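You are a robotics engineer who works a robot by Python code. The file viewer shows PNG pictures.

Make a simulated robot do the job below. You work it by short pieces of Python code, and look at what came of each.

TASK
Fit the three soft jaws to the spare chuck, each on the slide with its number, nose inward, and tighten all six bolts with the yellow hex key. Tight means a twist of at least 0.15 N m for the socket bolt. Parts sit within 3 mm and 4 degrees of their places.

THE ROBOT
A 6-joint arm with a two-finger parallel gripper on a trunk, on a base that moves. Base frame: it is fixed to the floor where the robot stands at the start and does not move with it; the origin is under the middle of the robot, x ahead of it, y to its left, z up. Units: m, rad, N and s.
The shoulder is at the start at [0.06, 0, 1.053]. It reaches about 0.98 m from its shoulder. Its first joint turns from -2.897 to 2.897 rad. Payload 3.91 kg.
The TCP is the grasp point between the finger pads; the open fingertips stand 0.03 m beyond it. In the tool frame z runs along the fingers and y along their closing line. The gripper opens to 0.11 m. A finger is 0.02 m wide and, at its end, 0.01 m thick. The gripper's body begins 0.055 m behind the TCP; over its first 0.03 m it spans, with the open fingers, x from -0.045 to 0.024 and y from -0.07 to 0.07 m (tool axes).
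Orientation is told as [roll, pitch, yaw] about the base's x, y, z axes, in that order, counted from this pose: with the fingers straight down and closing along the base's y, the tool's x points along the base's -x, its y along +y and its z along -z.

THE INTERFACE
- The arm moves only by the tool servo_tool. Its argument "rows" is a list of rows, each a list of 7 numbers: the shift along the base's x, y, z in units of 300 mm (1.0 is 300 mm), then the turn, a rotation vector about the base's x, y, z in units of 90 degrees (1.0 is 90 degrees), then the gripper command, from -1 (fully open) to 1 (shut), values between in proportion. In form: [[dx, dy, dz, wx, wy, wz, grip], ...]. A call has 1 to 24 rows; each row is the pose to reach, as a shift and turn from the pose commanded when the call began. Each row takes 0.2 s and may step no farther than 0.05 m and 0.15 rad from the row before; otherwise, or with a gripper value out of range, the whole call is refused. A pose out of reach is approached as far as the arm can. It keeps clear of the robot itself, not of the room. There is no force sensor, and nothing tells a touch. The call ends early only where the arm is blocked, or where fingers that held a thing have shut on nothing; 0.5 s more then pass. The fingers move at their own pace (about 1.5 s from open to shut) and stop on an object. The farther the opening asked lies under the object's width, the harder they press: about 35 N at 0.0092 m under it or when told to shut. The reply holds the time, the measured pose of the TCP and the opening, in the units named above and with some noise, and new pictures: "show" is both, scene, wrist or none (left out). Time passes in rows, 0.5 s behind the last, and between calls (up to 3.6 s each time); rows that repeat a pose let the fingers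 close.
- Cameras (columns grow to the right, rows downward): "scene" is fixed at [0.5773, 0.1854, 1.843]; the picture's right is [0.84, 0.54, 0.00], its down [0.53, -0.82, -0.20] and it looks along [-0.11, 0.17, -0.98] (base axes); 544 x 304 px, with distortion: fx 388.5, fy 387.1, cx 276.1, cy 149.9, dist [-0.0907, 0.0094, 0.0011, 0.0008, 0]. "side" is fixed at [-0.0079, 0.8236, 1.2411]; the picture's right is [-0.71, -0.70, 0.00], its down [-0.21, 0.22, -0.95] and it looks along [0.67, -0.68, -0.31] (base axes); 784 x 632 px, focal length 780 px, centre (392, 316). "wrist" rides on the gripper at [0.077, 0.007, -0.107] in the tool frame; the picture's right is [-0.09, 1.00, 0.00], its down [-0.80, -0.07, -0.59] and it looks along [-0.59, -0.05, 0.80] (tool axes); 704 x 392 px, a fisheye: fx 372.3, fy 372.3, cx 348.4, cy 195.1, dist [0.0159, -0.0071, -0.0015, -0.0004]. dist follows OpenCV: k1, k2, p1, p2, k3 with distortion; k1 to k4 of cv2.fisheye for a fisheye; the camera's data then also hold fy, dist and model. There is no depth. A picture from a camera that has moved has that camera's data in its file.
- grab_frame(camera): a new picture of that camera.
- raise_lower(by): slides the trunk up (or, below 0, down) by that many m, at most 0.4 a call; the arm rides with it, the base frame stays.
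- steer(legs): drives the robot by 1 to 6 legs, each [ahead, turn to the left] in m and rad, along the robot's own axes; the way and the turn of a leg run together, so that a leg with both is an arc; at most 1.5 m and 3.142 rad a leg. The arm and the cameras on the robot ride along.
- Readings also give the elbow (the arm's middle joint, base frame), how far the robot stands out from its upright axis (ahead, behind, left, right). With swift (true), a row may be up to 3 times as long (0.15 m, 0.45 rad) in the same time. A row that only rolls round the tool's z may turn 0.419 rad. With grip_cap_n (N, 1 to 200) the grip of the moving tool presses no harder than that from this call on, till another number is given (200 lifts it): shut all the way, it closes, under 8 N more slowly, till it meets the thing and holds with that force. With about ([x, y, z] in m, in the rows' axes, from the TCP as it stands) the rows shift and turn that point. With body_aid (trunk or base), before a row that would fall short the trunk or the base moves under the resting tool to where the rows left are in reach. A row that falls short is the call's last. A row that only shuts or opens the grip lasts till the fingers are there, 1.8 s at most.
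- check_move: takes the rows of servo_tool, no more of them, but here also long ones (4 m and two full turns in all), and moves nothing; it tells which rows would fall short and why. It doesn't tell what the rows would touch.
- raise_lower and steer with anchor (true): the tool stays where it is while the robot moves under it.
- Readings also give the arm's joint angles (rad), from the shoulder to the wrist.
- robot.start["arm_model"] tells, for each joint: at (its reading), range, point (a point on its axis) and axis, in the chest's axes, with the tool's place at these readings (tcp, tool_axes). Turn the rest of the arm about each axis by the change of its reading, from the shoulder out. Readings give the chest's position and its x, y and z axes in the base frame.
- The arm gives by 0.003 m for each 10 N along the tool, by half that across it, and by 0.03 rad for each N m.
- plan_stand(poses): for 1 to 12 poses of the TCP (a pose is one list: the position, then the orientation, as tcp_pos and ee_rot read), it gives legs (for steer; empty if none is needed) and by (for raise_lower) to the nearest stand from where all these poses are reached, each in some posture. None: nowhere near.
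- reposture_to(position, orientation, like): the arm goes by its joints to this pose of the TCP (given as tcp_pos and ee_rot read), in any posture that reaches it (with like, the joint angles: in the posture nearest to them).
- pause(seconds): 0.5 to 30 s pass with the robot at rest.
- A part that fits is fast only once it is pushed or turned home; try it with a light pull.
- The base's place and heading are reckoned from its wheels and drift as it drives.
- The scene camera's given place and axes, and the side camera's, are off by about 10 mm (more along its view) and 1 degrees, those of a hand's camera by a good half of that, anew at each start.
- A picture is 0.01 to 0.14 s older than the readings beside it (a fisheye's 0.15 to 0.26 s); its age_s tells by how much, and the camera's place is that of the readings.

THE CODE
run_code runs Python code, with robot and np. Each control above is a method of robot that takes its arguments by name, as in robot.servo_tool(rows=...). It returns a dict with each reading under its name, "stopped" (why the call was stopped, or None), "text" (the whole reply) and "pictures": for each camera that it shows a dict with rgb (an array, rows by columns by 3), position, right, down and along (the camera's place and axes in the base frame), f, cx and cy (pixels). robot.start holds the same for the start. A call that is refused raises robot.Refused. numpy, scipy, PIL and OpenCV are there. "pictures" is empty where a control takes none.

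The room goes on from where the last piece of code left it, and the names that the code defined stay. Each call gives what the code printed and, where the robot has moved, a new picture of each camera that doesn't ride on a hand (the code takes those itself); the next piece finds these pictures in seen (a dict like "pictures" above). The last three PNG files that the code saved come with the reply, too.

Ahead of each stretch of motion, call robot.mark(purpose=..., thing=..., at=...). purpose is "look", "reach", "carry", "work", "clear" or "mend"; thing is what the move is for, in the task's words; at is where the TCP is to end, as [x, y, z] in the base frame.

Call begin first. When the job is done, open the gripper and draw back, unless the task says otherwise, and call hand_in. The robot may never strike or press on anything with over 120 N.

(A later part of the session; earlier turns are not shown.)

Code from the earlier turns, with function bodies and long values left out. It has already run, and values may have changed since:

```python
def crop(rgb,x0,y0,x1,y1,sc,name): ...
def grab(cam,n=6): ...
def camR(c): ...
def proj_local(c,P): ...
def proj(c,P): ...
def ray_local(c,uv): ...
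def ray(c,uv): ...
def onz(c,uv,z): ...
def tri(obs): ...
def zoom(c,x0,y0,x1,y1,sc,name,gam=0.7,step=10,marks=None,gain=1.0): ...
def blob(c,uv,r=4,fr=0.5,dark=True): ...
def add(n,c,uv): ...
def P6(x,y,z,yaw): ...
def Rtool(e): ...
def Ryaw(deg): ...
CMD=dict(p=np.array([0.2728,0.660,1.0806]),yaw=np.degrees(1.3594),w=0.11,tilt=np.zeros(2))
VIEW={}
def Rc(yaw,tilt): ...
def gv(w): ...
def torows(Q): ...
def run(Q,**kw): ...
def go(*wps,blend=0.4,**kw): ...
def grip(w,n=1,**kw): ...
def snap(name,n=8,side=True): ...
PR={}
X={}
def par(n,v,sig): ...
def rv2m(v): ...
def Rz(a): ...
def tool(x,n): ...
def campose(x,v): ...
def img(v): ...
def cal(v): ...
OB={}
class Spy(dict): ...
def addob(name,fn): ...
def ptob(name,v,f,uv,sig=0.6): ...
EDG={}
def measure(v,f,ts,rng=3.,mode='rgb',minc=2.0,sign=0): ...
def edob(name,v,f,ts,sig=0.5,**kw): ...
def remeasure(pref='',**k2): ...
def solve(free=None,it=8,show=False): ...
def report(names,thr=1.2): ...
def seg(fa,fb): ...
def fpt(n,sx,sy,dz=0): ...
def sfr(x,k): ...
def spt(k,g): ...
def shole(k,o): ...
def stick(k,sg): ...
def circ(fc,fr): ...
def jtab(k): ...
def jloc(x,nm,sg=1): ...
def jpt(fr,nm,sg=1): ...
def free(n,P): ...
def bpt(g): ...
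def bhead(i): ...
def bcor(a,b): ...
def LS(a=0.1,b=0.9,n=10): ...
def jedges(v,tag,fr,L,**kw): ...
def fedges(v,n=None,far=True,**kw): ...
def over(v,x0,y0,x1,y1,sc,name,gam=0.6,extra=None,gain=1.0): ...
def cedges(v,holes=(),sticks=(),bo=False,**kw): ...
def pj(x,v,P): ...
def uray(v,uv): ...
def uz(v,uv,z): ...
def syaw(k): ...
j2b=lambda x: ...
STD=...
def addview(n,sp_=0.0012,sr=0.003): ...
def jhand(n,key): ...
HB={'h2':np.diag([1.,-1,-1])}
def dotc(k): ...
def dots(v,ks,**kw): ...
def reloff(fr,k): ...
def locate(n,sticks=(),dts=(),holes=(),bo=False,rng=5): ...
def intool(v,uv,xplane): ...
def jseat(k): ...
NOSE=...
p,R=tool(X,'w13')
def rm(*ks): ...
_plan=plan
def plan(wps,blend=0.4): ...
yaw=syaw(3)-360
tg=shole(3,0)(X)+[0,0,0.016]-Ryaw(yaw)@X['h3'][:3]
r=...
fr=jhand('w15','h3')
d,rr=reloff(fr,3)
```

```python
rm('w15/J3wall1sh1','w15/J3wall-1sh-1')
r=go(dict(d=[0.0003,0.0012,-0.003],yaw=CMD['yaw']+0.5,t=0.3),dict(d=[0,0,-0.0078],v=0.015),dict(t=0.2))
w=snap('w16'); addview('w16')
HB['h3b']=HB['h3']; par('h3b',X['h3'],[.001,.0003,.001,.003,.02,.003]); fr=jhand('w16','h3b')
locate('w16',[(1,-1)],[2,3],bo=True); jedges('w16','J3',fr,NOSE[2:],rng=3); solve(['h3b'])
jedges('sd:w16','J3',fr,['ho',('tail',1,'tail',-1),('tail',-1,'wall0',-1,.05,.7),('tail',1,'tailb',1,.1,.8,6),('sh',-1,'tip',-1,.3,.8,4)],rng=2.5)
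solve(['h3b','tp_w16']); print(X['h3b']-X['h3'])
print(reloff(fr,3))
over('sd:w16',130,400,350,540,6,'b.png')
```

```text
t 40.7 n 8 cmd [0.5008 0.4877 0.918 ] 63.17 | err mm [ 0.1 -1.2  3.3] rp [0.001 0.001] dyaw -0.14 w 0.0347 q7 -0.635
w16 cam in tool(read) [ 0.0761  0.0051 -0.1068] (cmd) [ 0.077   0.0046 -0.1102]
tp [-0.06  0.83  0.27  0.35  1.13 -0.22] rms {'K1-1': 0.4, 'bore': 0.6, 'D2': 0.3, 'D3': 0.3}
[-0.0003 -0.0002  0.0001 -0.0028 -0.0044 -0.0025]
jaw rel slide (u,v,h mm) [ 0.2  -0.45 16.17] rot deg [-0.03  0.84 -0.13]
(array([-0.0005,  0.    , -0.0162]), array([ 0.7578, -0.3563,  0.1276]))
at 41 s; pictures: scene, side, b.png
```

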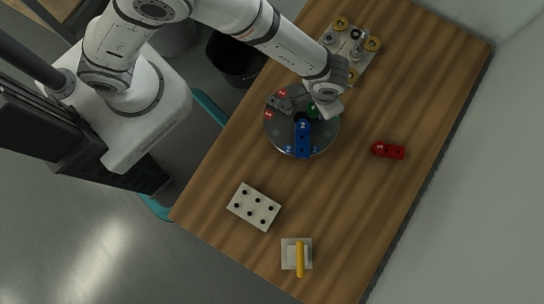

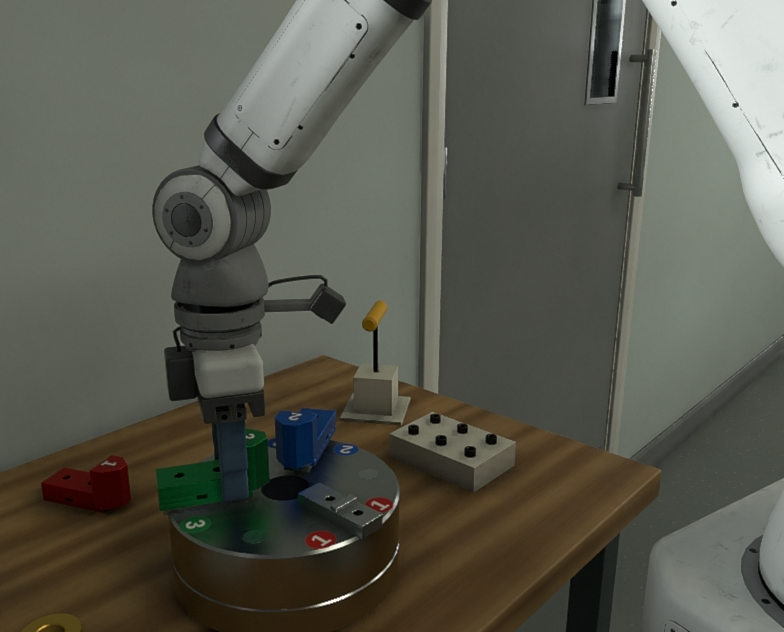

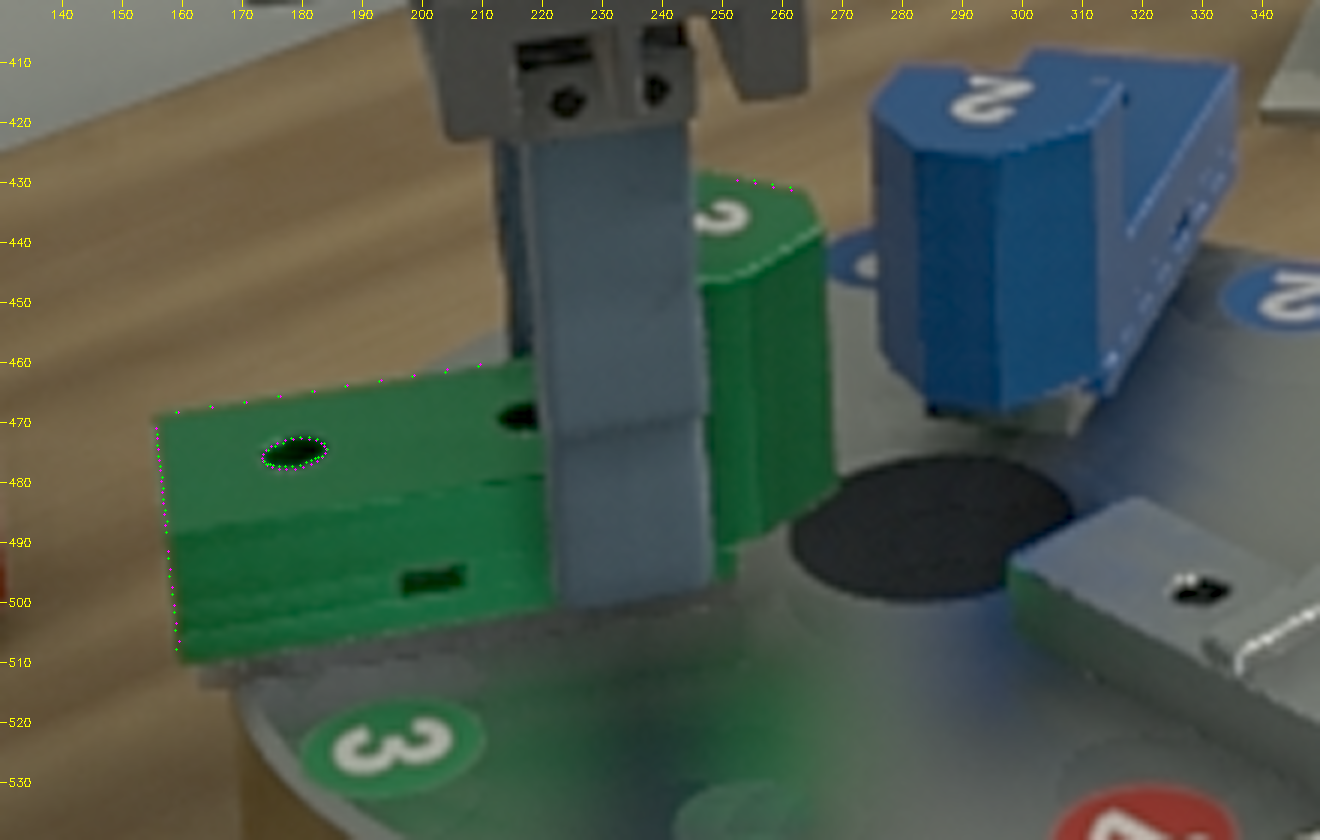

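```python
robot.mark(purpose='clear',thing='soft jaw 3 (green)',at=[0.501,0.488,0.975])
r=go(dict(d=[-0.0003,0.0001,0.002],t=0.2),dict(w=0.051,t=0.01),dict(t=0.7),blend=0.1)
w=snap('w17'); addview('w17')
g=jtab(1)(X)[0]+jtab(1)(X)[1]@[-0.0105,0,0]; gy=np.degrees(X['j1'][2]); print(g,gy)
robot.mark(purpose='reach',thing='soft jaw 1 (red)',at=[float(g[0]),float(g[1]),0.834])
if r['grip_width']>0.045:
    r=go(dict(z=0.975,v=0.15,w=0.051),dict(p=[0.60,0.505,0.975],yaw=44),dict(p=[g[0],g[1],0.915],yaw=gy),dict(z=0.86,v=0.12),dict(z=0.8335,v=0.06),dict(t=0.1))
    w=snap('w18'); addview('w18'); zoom(w,0,0,704,392,2,'a.png',step=50)
    jedges('w18','J1',jtab(1),NOSE[2:],rng=6); solve(['tp_w18','j1']); remeasure('w18/',rng=2.5)
    jedges('sd:w18','J3',jseat(3),['ho','hi',('tail',1,'tail',-1),('tail',-1,'wall0',-1,.05,.5),('tail',1,'tailb',1,.1,.8,6),('sh',-1,'tip',-1,.3,.8,4)],rng=2.5)
    locate('w17',[(1,-1)],[2,3],bo=True); jedges('w17','J3',jseat(3),NOSE[2:],rng=3)
    solve(); report(['j1','o3','seat','tp_w18'])
    p,R=tool(X,'w18'); print('jaw in tool',R.T@(jtab(1)(X)[0]-p),np.degrees(X['j1'][2]))
```

```text
t 42.4 n 6 cmd [0.5005 0.4878 0.92  ] 63.17 | err mm [0.7 0.2 1.3] rp [0.002 0.   ] dyaw 0.09 w 0.0507 q7 -0.642
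w17 cam in tool(read) [ 0.0775  0.0036 -0.1053] (cmd) [ 0.077   0.0028 -0.1066]
[0.7019 0.5136 0.8206] 25.408004147120458
t 45.9 n 15 cmd [0.7019 0.5136 0.8335] 25.41 | err mm [ 0.3 -0.7  1.4] rp [ 0.003 -0.003] dyaw 0.09 w 0.0507 q7 -0.086
w18 cam in tool(read) [ 0.0763  0.0047 -0.1066] (cmd) [ 0.0767  0.0036 -0.1078]
tp [-0.38 -0.63 -0.82 -0.48  0.94 -0.76] rms {'K1-1': 0.4, 'bore': 0.7, 'D2': 0.3, 'D3': 0.3}
j1 [711.87 518.15 438.07] +- [0.58 0.55 3.96]
o3 [ 0.25 -0.13  3.1 ] +- [0.18 0.13 2.79]
seat [15.95] +- [0.18]
tp_w18 [-1.89 -0.33  0.62  0.85  0.07  0.71] +- [0.58 0.53 0.5  2.75 2.88 2.85]
bad [('sd/s2o', 1.2), ('w8/J2tail1wall01', 1.3), ('w8/J2tail-1wall0-1', 1.5), ('w9/J2tail1wall01', 1.2), ('w11/J2tail-1wall0-1', 1.5), ('w13/ff1', 1.3), ('w13/ff-1', 1.3), ('w14/J3tail1wall01', 1.7), ('w15/J3sh1tip1', 2.0), ('w15/J3tail1wall01', 1.3), ('w15/J2tail1wall01', 1.3), ('sd:w15/J3ho', 1.3), ('w16/J3sh1tip1', 1.3), ('w18/J1sh1tip1', 1.4), ('sd:w18/J3sh-1tip-1', 2.1), ('w17/J3sh1tip1', 1.4), ('w17/J3sh-1tip-1', 1.2), ('w17/J3tail1wall01', 2.0)]
jaw in tool [-0.0128 -0.      0.0149] 25.099778977551775
at 46 s; pictures: scene, side, a.png
```

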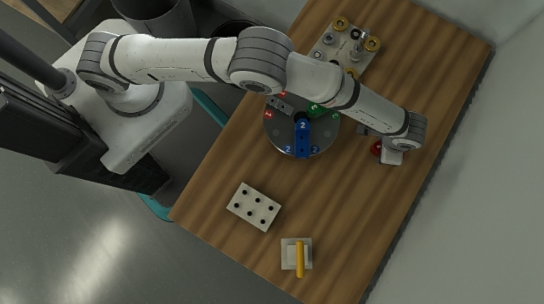

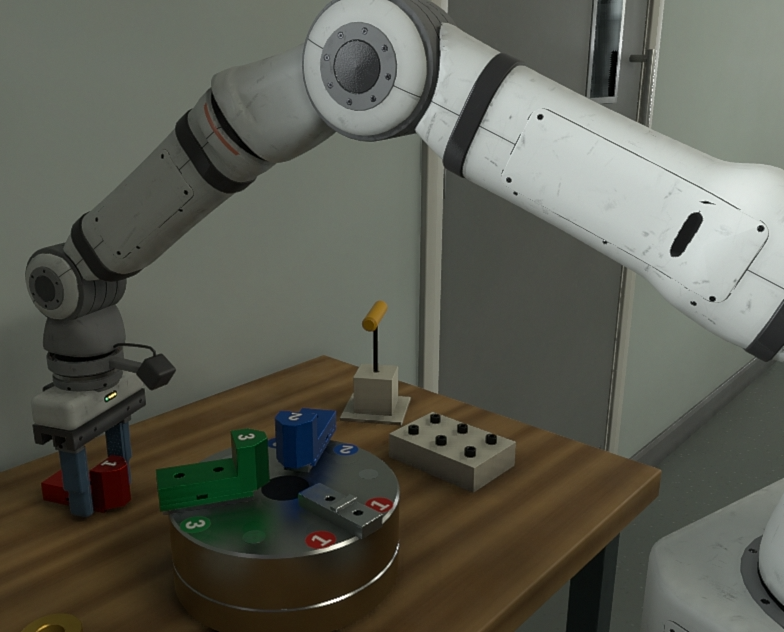

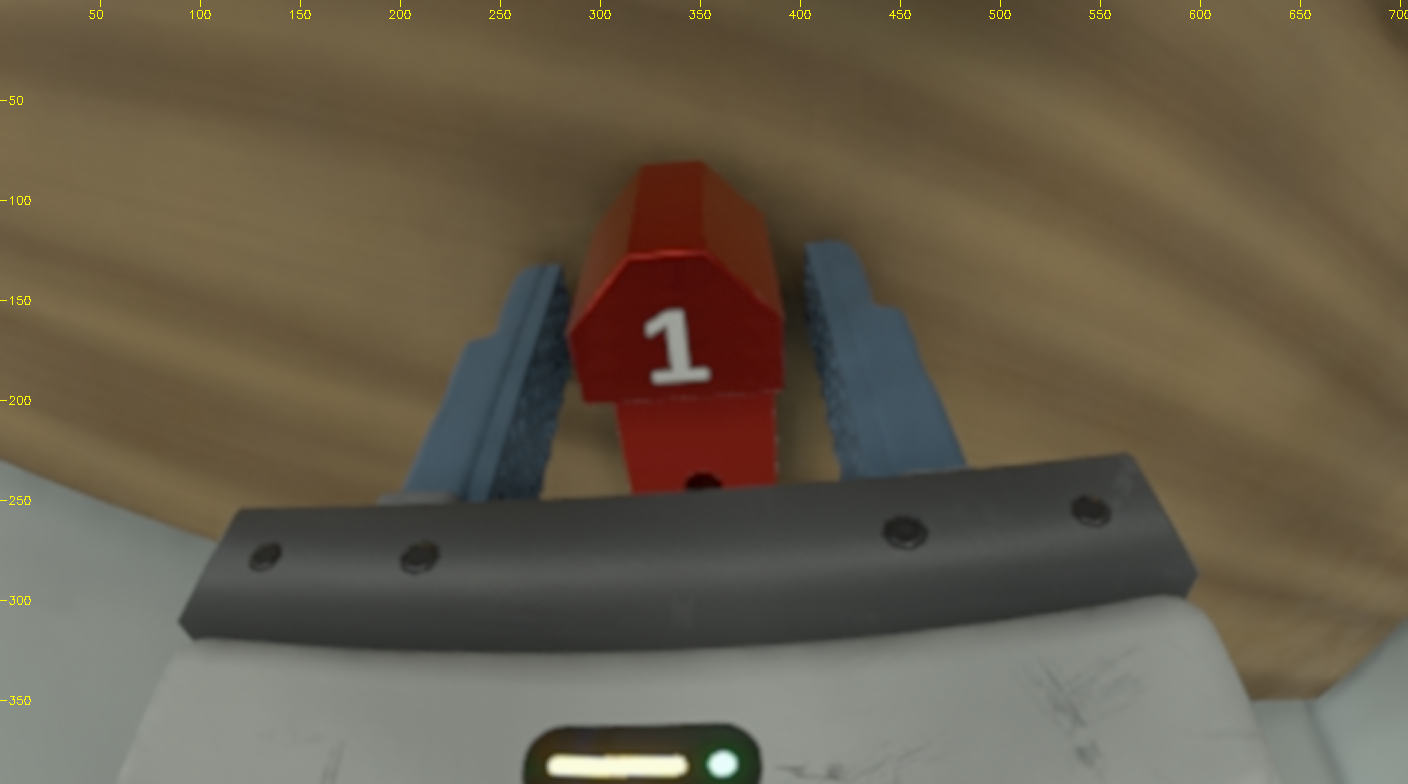

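```python
r=grip(0.0,2)
w=snap('w19',side=False); addview('w19')
HB['h1']=np.diag([-1.,1,-1]); par('h1',[-0.0128,0,0.0149,0,0,0],[.001,.0005,.0006,.005,.01,.005])
jedges('w19','J1',jhand('w19','h1'),NOSE[2:],rng=3); solve(['h1']); print(X['h1'])
yaw=syaw(1)
tg=shole(1,0)(X)+[0,0,0.016]-Ryaw(yaw)@X['h1'][:3]; print(tg,yaw)
robot.mark(purpose='carry',thing='soft jaw 1 (red)',at=[float(v) for v in tg])
if 0.033<r['grip_width']<0.036:
    Q=plan([dict(z=0.843,v=0.05),dict(z=0.95,v=0.12,yaw=60),dict(p=[0.65,0.50,0.981],yaw=85,v=0.13),dict(p=[tg[0],tg[1],0.979],yaw=yaw,v=0.14),dict(z=tg[2]+0.009,v=0.075)],0.5)
    print(len(Q),robot.check_move(rows=torows(Q[:24]))['text'])
    r=run(Q)
    w=snap('w20'); addview('w20'); zoom(w,0,0,704,392,2,'a.png',step=50); zoom(w['side'],230,390,450,560,6,'b.png')
```

```text
t 46.9 n 2 cmd [0.7019 0.5136 0.8335] 25.41 | err mm [ 0.4 -0.7  1.1] rp [ 0.004 -0.003] dyaw -0.03 w 0.0347 q7 -0.084
w19 cam in tool(read) [ 0.0764  0.0049 -0.1066] (cmd) [ 0.0766  0.0038 -0.1075]
[-0.0122 -0.0001  0.0153  0.001   0.0081  0.0005]
[0.436  0.4451 0.9224] 182.69786987497554
24 every row is in reach
t 52.1 n 24 cmd [0.436  0.4451 0.9314] 182.7 | err mm [-0.5 -0.4  0.3] rp [ 0.004 -0.001] dyaw -0.09 w 0.0347 q7 -2.742
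w20 cam in tool(read) [ 0.0803  0.0092 -0.1067] (cmd) [ 0.0799  0.0092 -0.107 ]
at 52 s; pictures: scene, side, a.png, b.png
```

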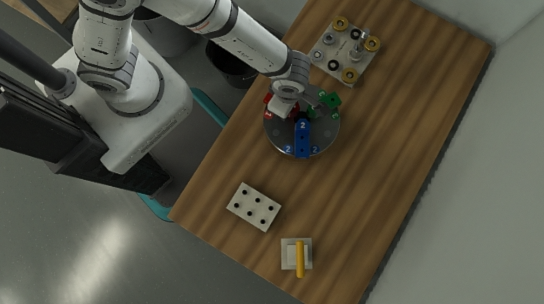

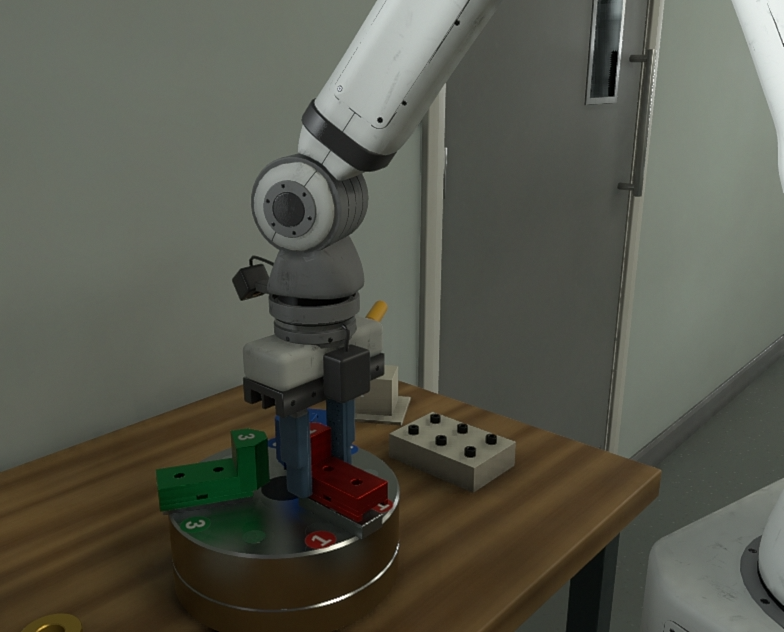

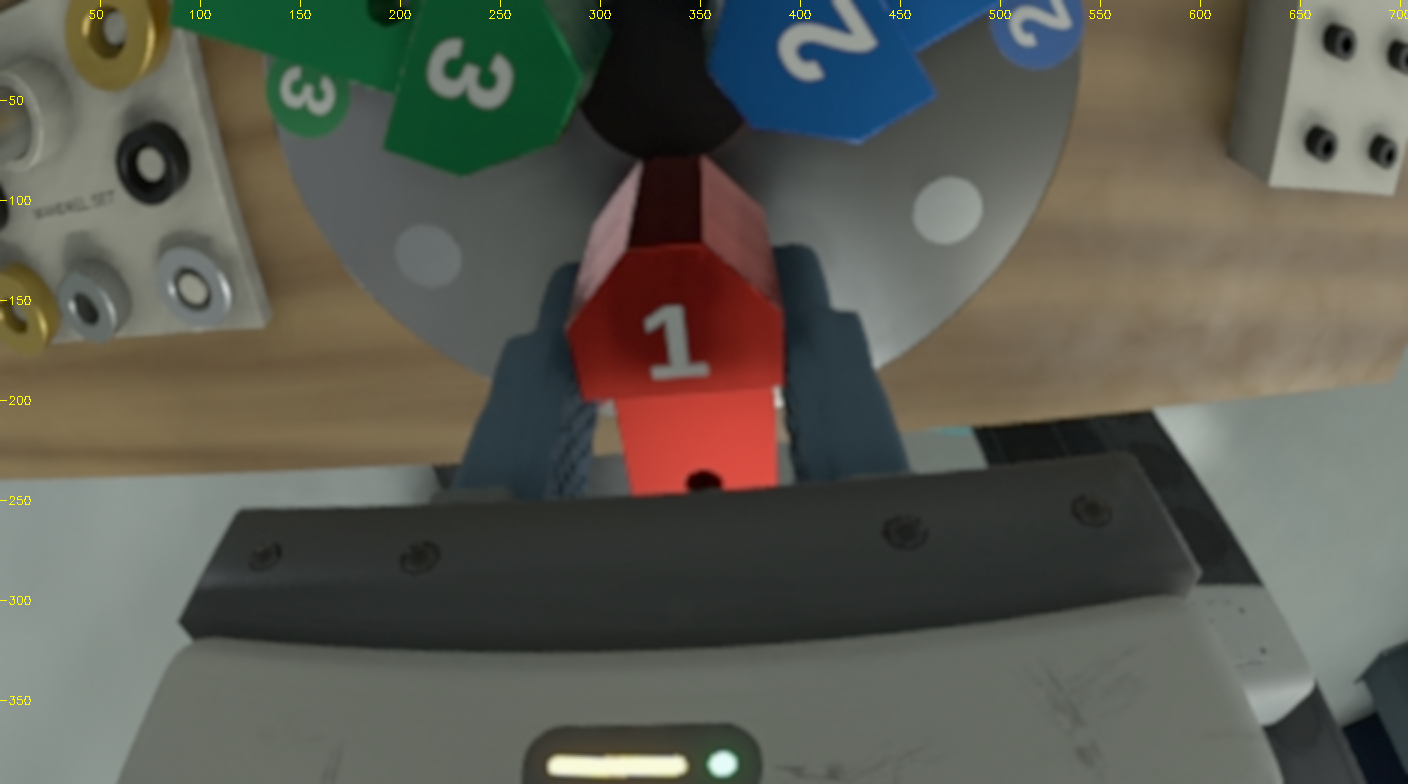

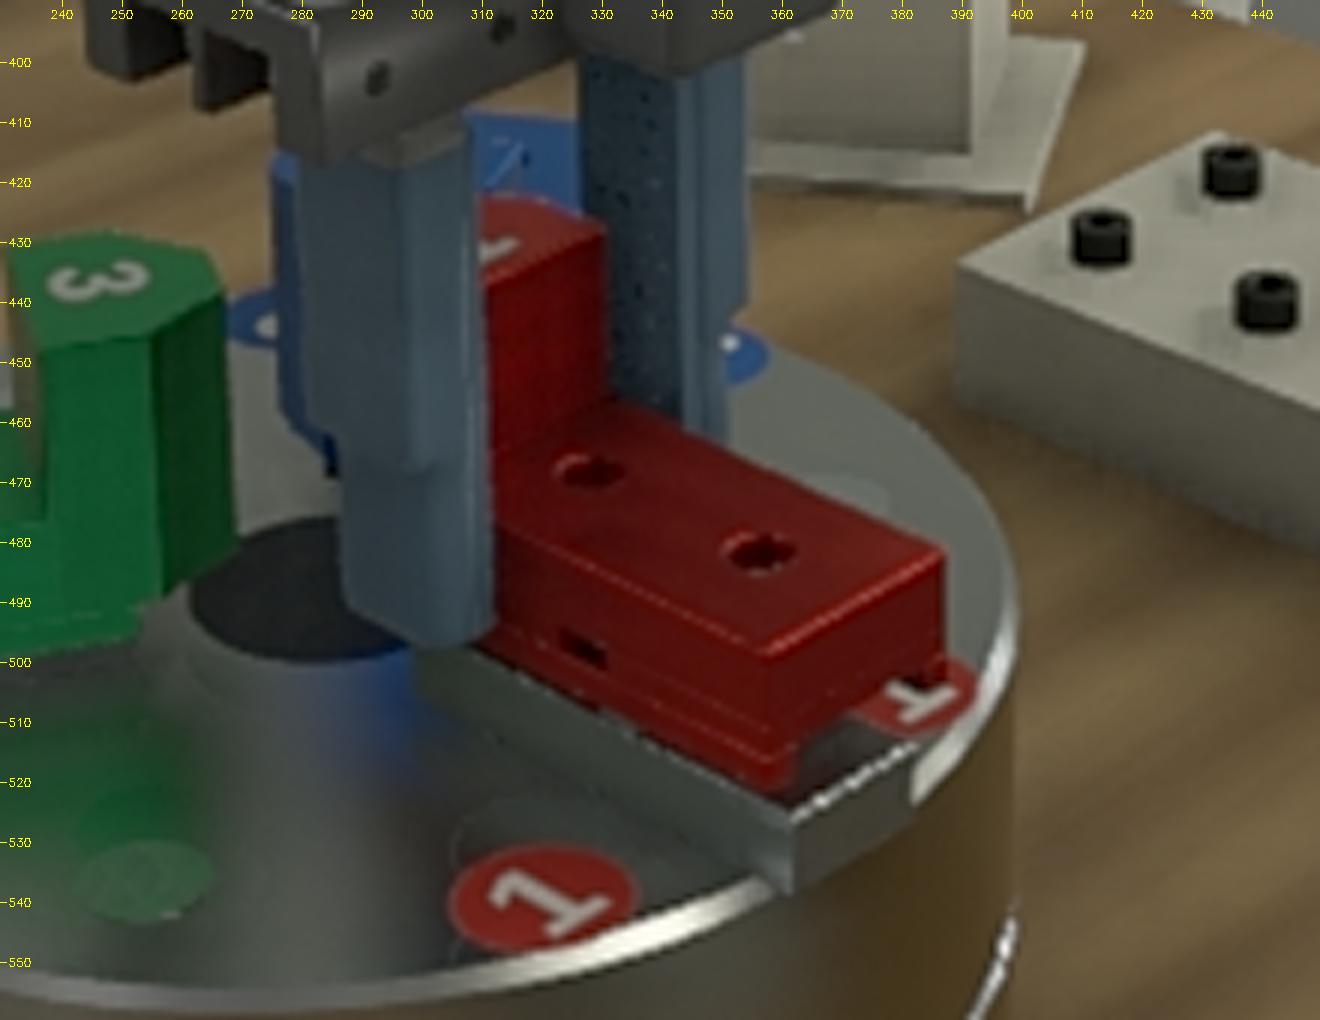

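```python
rm('sd:w18/J3sh-1tip-1')
HB['h1b']=HB['h1']; par('h1b',X['h1'],[.001,.0003,.001,.003,.04,.003]); fr=jhand('w20','h1b')
locate('w20',[(2,-1)],[1,3])
jedges('w20','J1',fr,NOSE,rng=7)
for k,sg in((3,1),(2,-1)): jedges('w20','J%d'%k,jseat(k),[('wall',sg,'sh',sg,.2,.8,5),('sh',sg,'tip',sg,.15,.85,8),('wall',sg,'wall',-sg,.05,.2,4),('tail',sg,'wall0',sg,.1,.8,8)],rng=3)
solve(['h1b','tp_w20']); remeasure('w20/',rng=2.5)
SR=[('tail',-1,'wall0',-1,.05,.9),('tail',-1,'tailb',-1,.1,.7,6),('wall',-1,'wall0',-1),('tail',1,'tail',-1),('tailb',1,'shb',1,.05,.7)]
jedges('sd:w20','J1',fr,SR,rng=3)
ptob('c','w20',bcor(-1,1),(635,92.3),1); ptob('d','w20',bcor(-1,-1),(696.5,96.5),1)
edob('e1','w20',seg(bcor(-1,1),bcor(-1,-1)),LS(),0.5); edob('e2','w20',seg(bcor(-1,1),bcor(1,1)),LS(.05,.55),0.5)
solve(); report(['he','ch','js','seat','o2','o3','h1b','tp_w20','blk'],1.6); d,rr=reloff(fr,1); print(d,rr)
over('w20',110,0,560,260,3,'a.png'); over('sd:w20',260,400,410,550,7,'b.png')
```

```text
tp [ 1.63 -0.16  1.36  0.41 -0.09  2.03] rms {'K2-1': 0.7, 'D1': 0.3, 'D3': 0.2}
he [ 2.04  2.49 -5.17  1.89 -6.14  2.86] +- [0.32 0.16 0.48 1.58 1.96 1.4 ]
ch [ 479.69  447.25  891.07 3188.83] +- [0.35 0.35 0.47 1.28]
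js [ 17.31  49.66 -14.51 -29.1  -42.58   5.18  24.85  18.34] +- [0.04 0.14 0.1  0.14 0.15 0.07 0.13 0.46]
seat [15.91] +- [0.18]
o2 [ 0.14 -0.36  1.58] +- [0.15 0.08 1.47]
o3 [ 0.34 -0.22  1.82] +- [0.16 0.1  1.82]
h1b [-10.36   0.02  13.68   2.22  21.33   3.13] +- [0.34 0.06 0.36 2.49 6.82 1.97]
tp_w20 [ 1.4   0.18  0.98 -3.21 -0.29  2.22] +- [0.42 0.37 0.36 1.43 1.92 1.15]
blk [501.21 192.36 829.1   46.51] +- [0.58 0.76 0.64 3.05]
bad [('w14/J3tail1wall01', 1.8), ('w15/J3sh1tip1', 2.1), ('w16/J3sh1tip1', 1.6), ('w18/J1sh1tip1', 1.7), ('w17/J3tail1wall01', 2.0), ('w19/J1tip1tip-1', 3.7), ('w19/J1tail1wall01', 1.7), ('w20/J1sh1tip1', 2.2), ('sd:w20/J1tail-1wall0-1', 2.7), ('sd:w20/J1tailb1shb1', 2.8)]
jaw rel slide (u,v,h mm) [-2.98  0.46 27.94] rot deg [ 0.28  1.19 -0.16]
[-0.003   0.0003 -0.0279] [0.2245 1.2031 0.1575]
at 52 s; pictures: a.png, b.png
```

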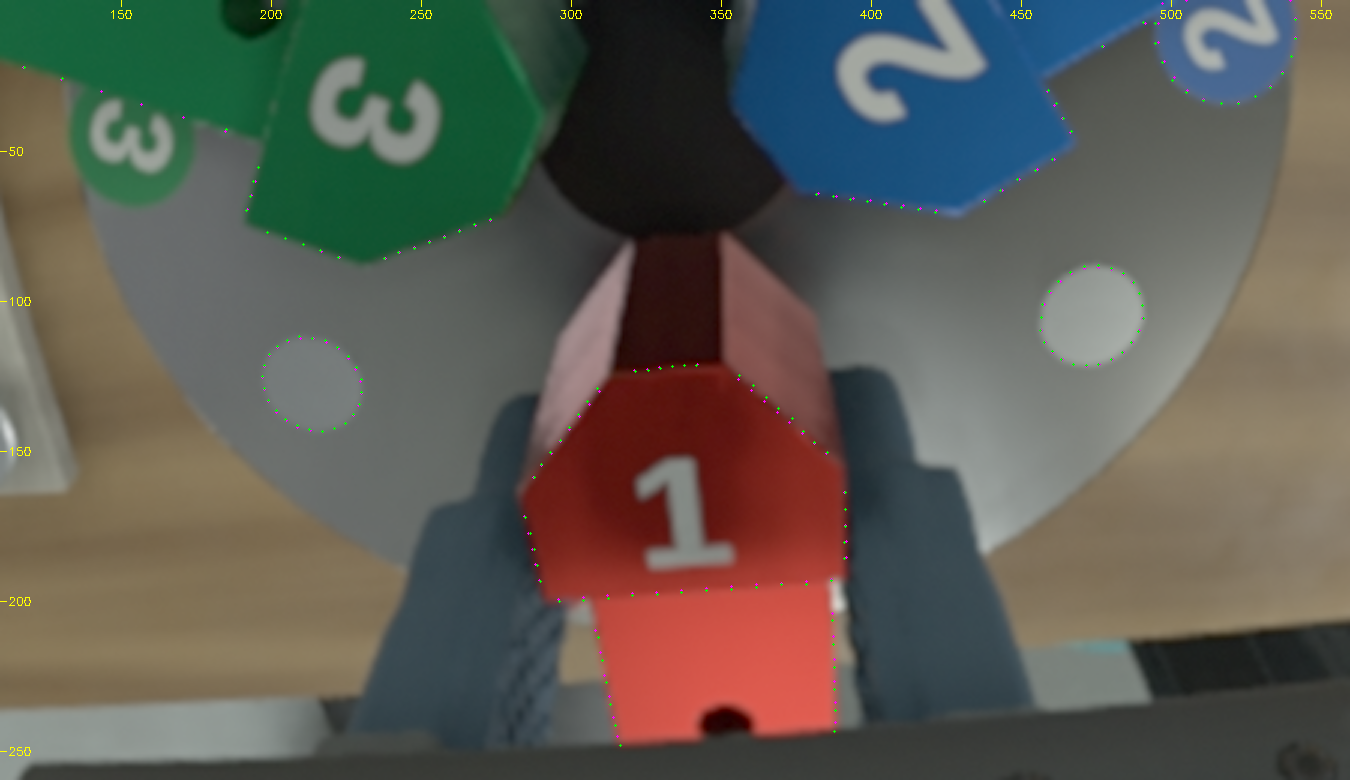

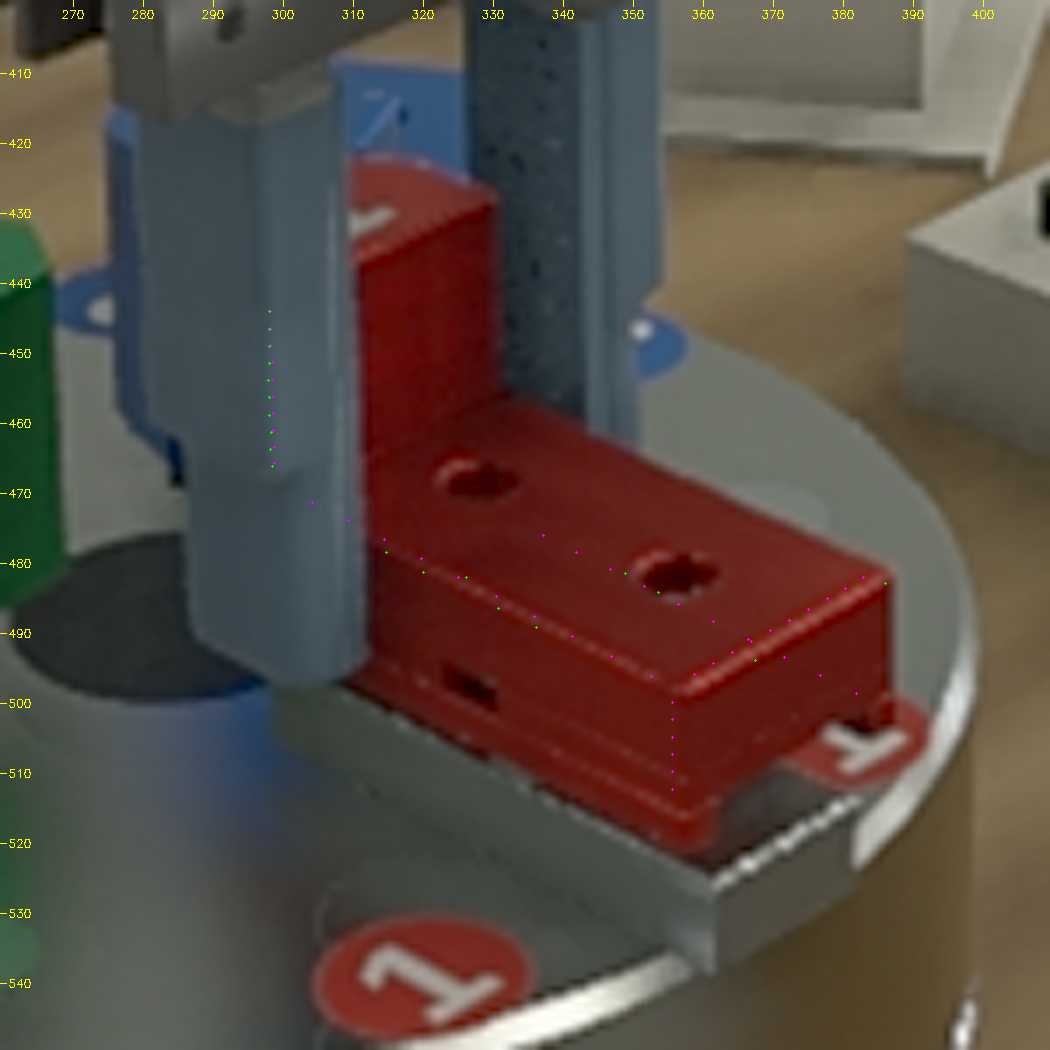

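```python
rm(*[k for k in list(EDG) if k.startswith('sd:w20/') or k.startswith('w19/') or k.startswith('w14/')])
SR=[('tail',1,'wall0',1,.05,.9),('tail',1,'tailb',1,.1,.7,6),('wall',1,'wall0',1),('tailb',-1,'shb',-1,.05,.7),('wall',1,'sh',1,.3,.9,4)]
PR['h1b'][1][:]=[.003,.0003,.002,.004,.05,.004]
jedges('sd:w20','J1',fr,SR,rng=3.5)
ptob('ho','sd:w20',jpt(fr,'ho'),(355.8,481.3),0.5); ptob('hi','sd:w20',jpt(fr,'hi'),(327.6,467.8),0.5)
solve(); remeasure('w20/',rng=2); solve(); report(['he','ch','js','seat','o2','o3','h1b','tp_w20','blk'],1.6); d,rr=reloff(fr,1); print(d,rr)
over('sd:w20',260,400,410,550,7,'b.png')
```

```text
he [ 2.1   2.56 -5.21  2.03 -6.2   3.16] +- [0.32 0.17 0.51 1.58 1.96 1.42]
ch [ 479.73  447.13  891.25 3188.74] +- [0.35 0.35 0.5  1.3 ]
js [ 17.31  49.67 -14.44 -29.12 -42.59   5.14  24.95  21.75] +- [0.04 0.14 0.1  0.14 0.15 0.08 0.13 0.3 ]
seat [15.82] +- [0.17]
o2 [ 0.12 -0.41  2.41] +- [0.15 0.08 1.47]
o3 [ 0.25 -0.18  2.26] +- [0.16 0.1  1.81]
h1b [-11.1   -0.02  14.06   4.03   6.71   3.06] +- [0.27 0.06 0.4  2.96 4.41 2.17]
tp_w20 [ 1.2  -0.01  0.87 -2.61 -1.65  2.48] +- [0.42 0.37 0.36 1.41 1.88 1.15]
blk [501.3  192.27 829.2   46.34] +- [0.59 0.76 0.67 3.05]
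bad [('w15/J3sh1tip1', 1.9), ('w18/J1sh1tip1', 1.7), ('w17/J3tail1wall01', 2.0), ('w20/J1sh1tip1', 2.2)]
jaw rel slide (u,v,h mm) [-1.93  0.49 27.25] rot deg [ 0.15  0.43 -0.14]
[-0.0019  0.0004 -0.0273] [0.1264 0.4393 0.1365]
at 52 s; pictures: b.png
```

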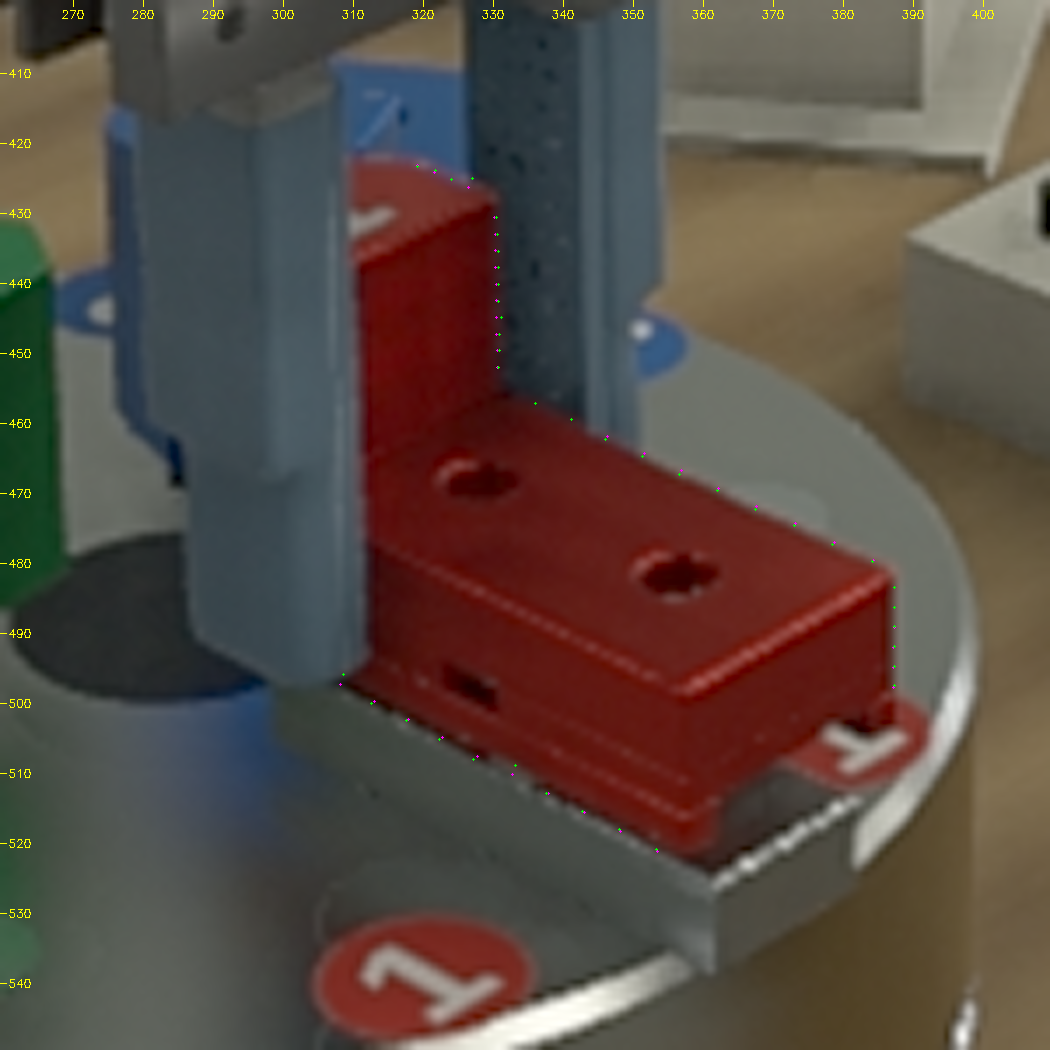

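```python
rm('sd:w20/J1tailb-1shb-1')
r=go(dict(d=[-0.0021,0.0005,-0.005],t=0.4),dict(d=[0,0,-0.008],v=0.015),dict(t=0.2))
w=snap('w21'); addview('w21')
HB['h1c']=HB['h1']; par('h1c',X['h1b'],[.001,.0003,.001,.003,.02,.003]); fr=jhand('w21','h1c')
locate('w21',[(2,-1)],[1,3]); jedges('w21','J1',fr,NOSE,rng=3); solve(['h1c'])
jedges('sd:w21','J1',fr,[e for e in SR if e[0]!='tailb'],rng=2.5)
solve(['h1c','tp_w21']); print(X['h1c']-X['h1b'])
print(reloff(fr,1))
over('sd:w21',260,400,410,550,7,'b.png')
```

```text
t 53.7 n 8 cmd [0.4339 0.4456 0.9184] 182.7 | err mm [ 0.6 -1.8  4.3] rp [ 0.003 -0.002] dyaw -0.09 w 0.0347 q7 -2.744
w21 cam in tool(read) [ 0.0795  0.007  -0.1043] (cmd) [ 0.0802  0.0085 -0.1085]
tp [ 0.34  1.23 -1.46  0.73  0.64  1.69] rms {'K2-1': 0.6, 'D1': 0.3, 'D3': 0.2}
[ 0.0004 -0.     -0.0003 -0.0007  0.0062  0.0006]
jaw rel slide (u,v,h mm) [-0.34  0.03 16.16] rot deg [-0.15  0.59 -0.24]
(array([-0.0003,  0.    , -0.0162]), array([-0.18  ,  0.5802,  0.2392]))
at 54 s; pictures: scene, side, b.png
```

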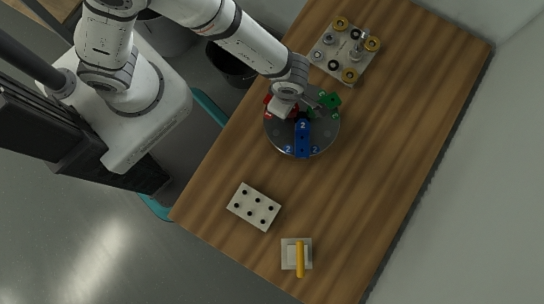

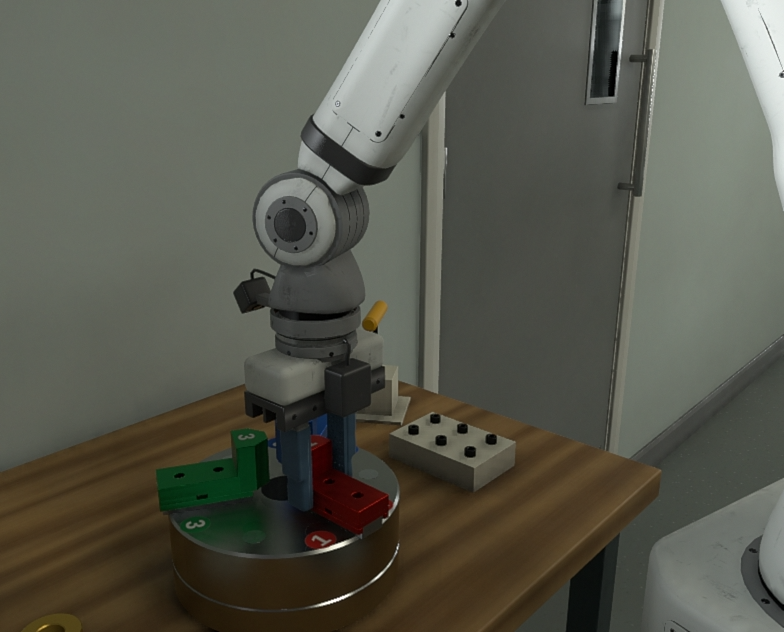

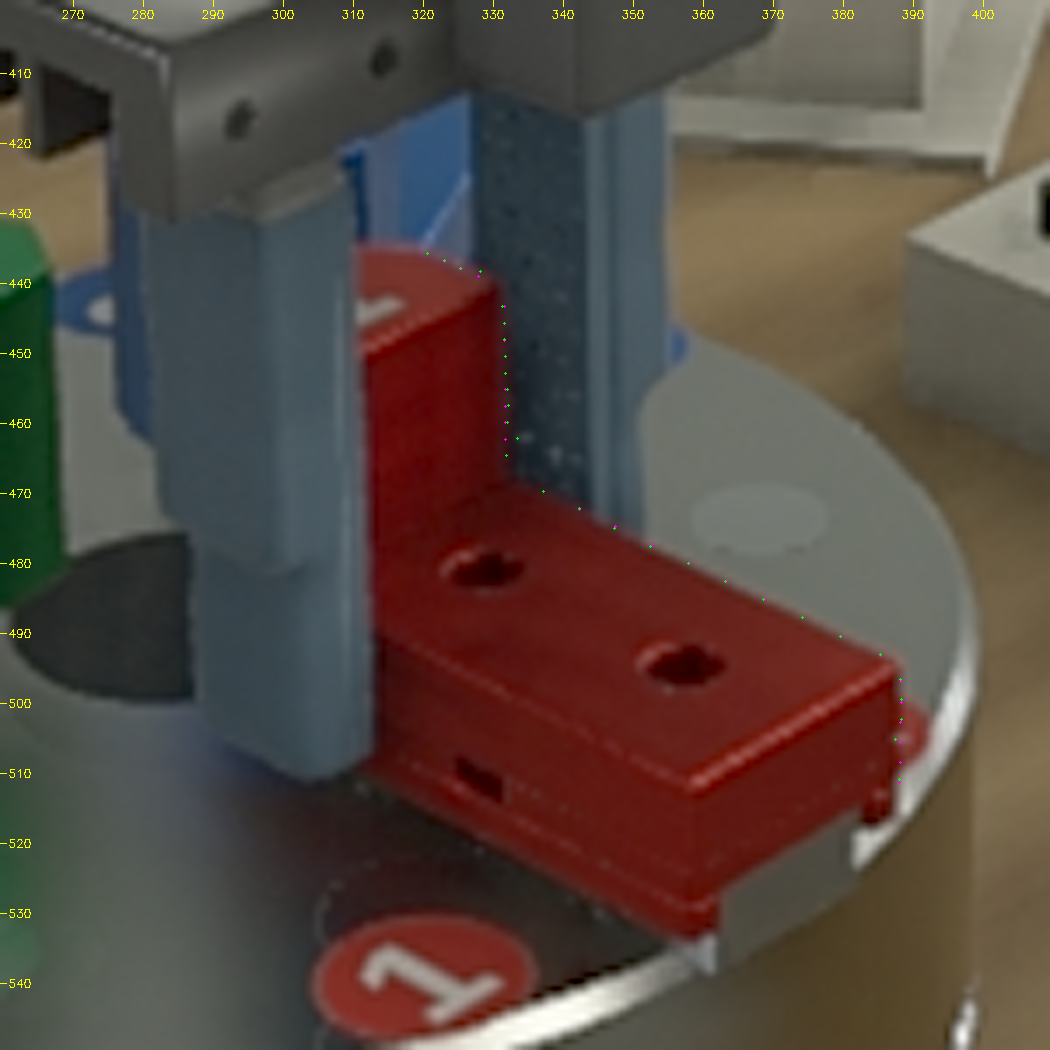

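```python
robot.mark(purpose='clear',thing='soft jaw 1 (red)',at=[0.434,0.445,0.975])
r=go(dict(d=[-0.0003,0.0,0.002],t=0.2),dict(w=0.051,t=0.01),dict(t=0.7),blend=0.1)
w=snap('w22'); addview('w22')
b=bhead(1)(X); print(b)
robot.mark(purpose='reach',thing='socket bolt',at=[float(b[0]),float(b[1]),0.861])
if r['grip_width']>0.045:
    r=go(dict(z=0.975,v=0.15,w=0.051),dict(p=[0.445,0.39,0.977],yaw=170,w=0.051),dict(p=[0.465,0.31,0.965],yaw=152,w=0.028),dict(p=[b[0],b[1],0.91],yaw=122.7),dict(z=0.88,v=0.1),dict(z=0.8612,v=0.05),dict(t=0.2))
    w=snap('w23',16); addview('w23'); zoom(w,0,0,704,392,2,'a.png',step=50); zoom(w,280,100,400,200,10,'b.png',gam=0.45)
```

```text
t 55.4 n 6 cmd [0.4336 0.4456 0.9204] 182.7 | err mm [ 0.9 -1.7  2.2] rp [ 0.003 -0.002] dyaw -0.09 w 0.0507 q7 -2.744
w22 cam in tool(read) [ 0.0795  0.0071 -0.1043] (cmd) [ 0.0805  0.0086 -0.1064]
[0.5004 0.2123 0.8328]
t 58.7 n 16 cmd [0.5004 0.2123 0.8612] 122.7 | err mm [ 0.1 -1.6  0.7] rp [ 0.005 -0.002] dyaw -0.14 w 0.0272 q7 -2.274
w23 cam in tool(read) [ 0.0789  0.0036 -0.1054] (cmd) [ 0.0805  0.004  -0.106 ]
at 59 s; pictures: scene, side, a.png, b.png
```

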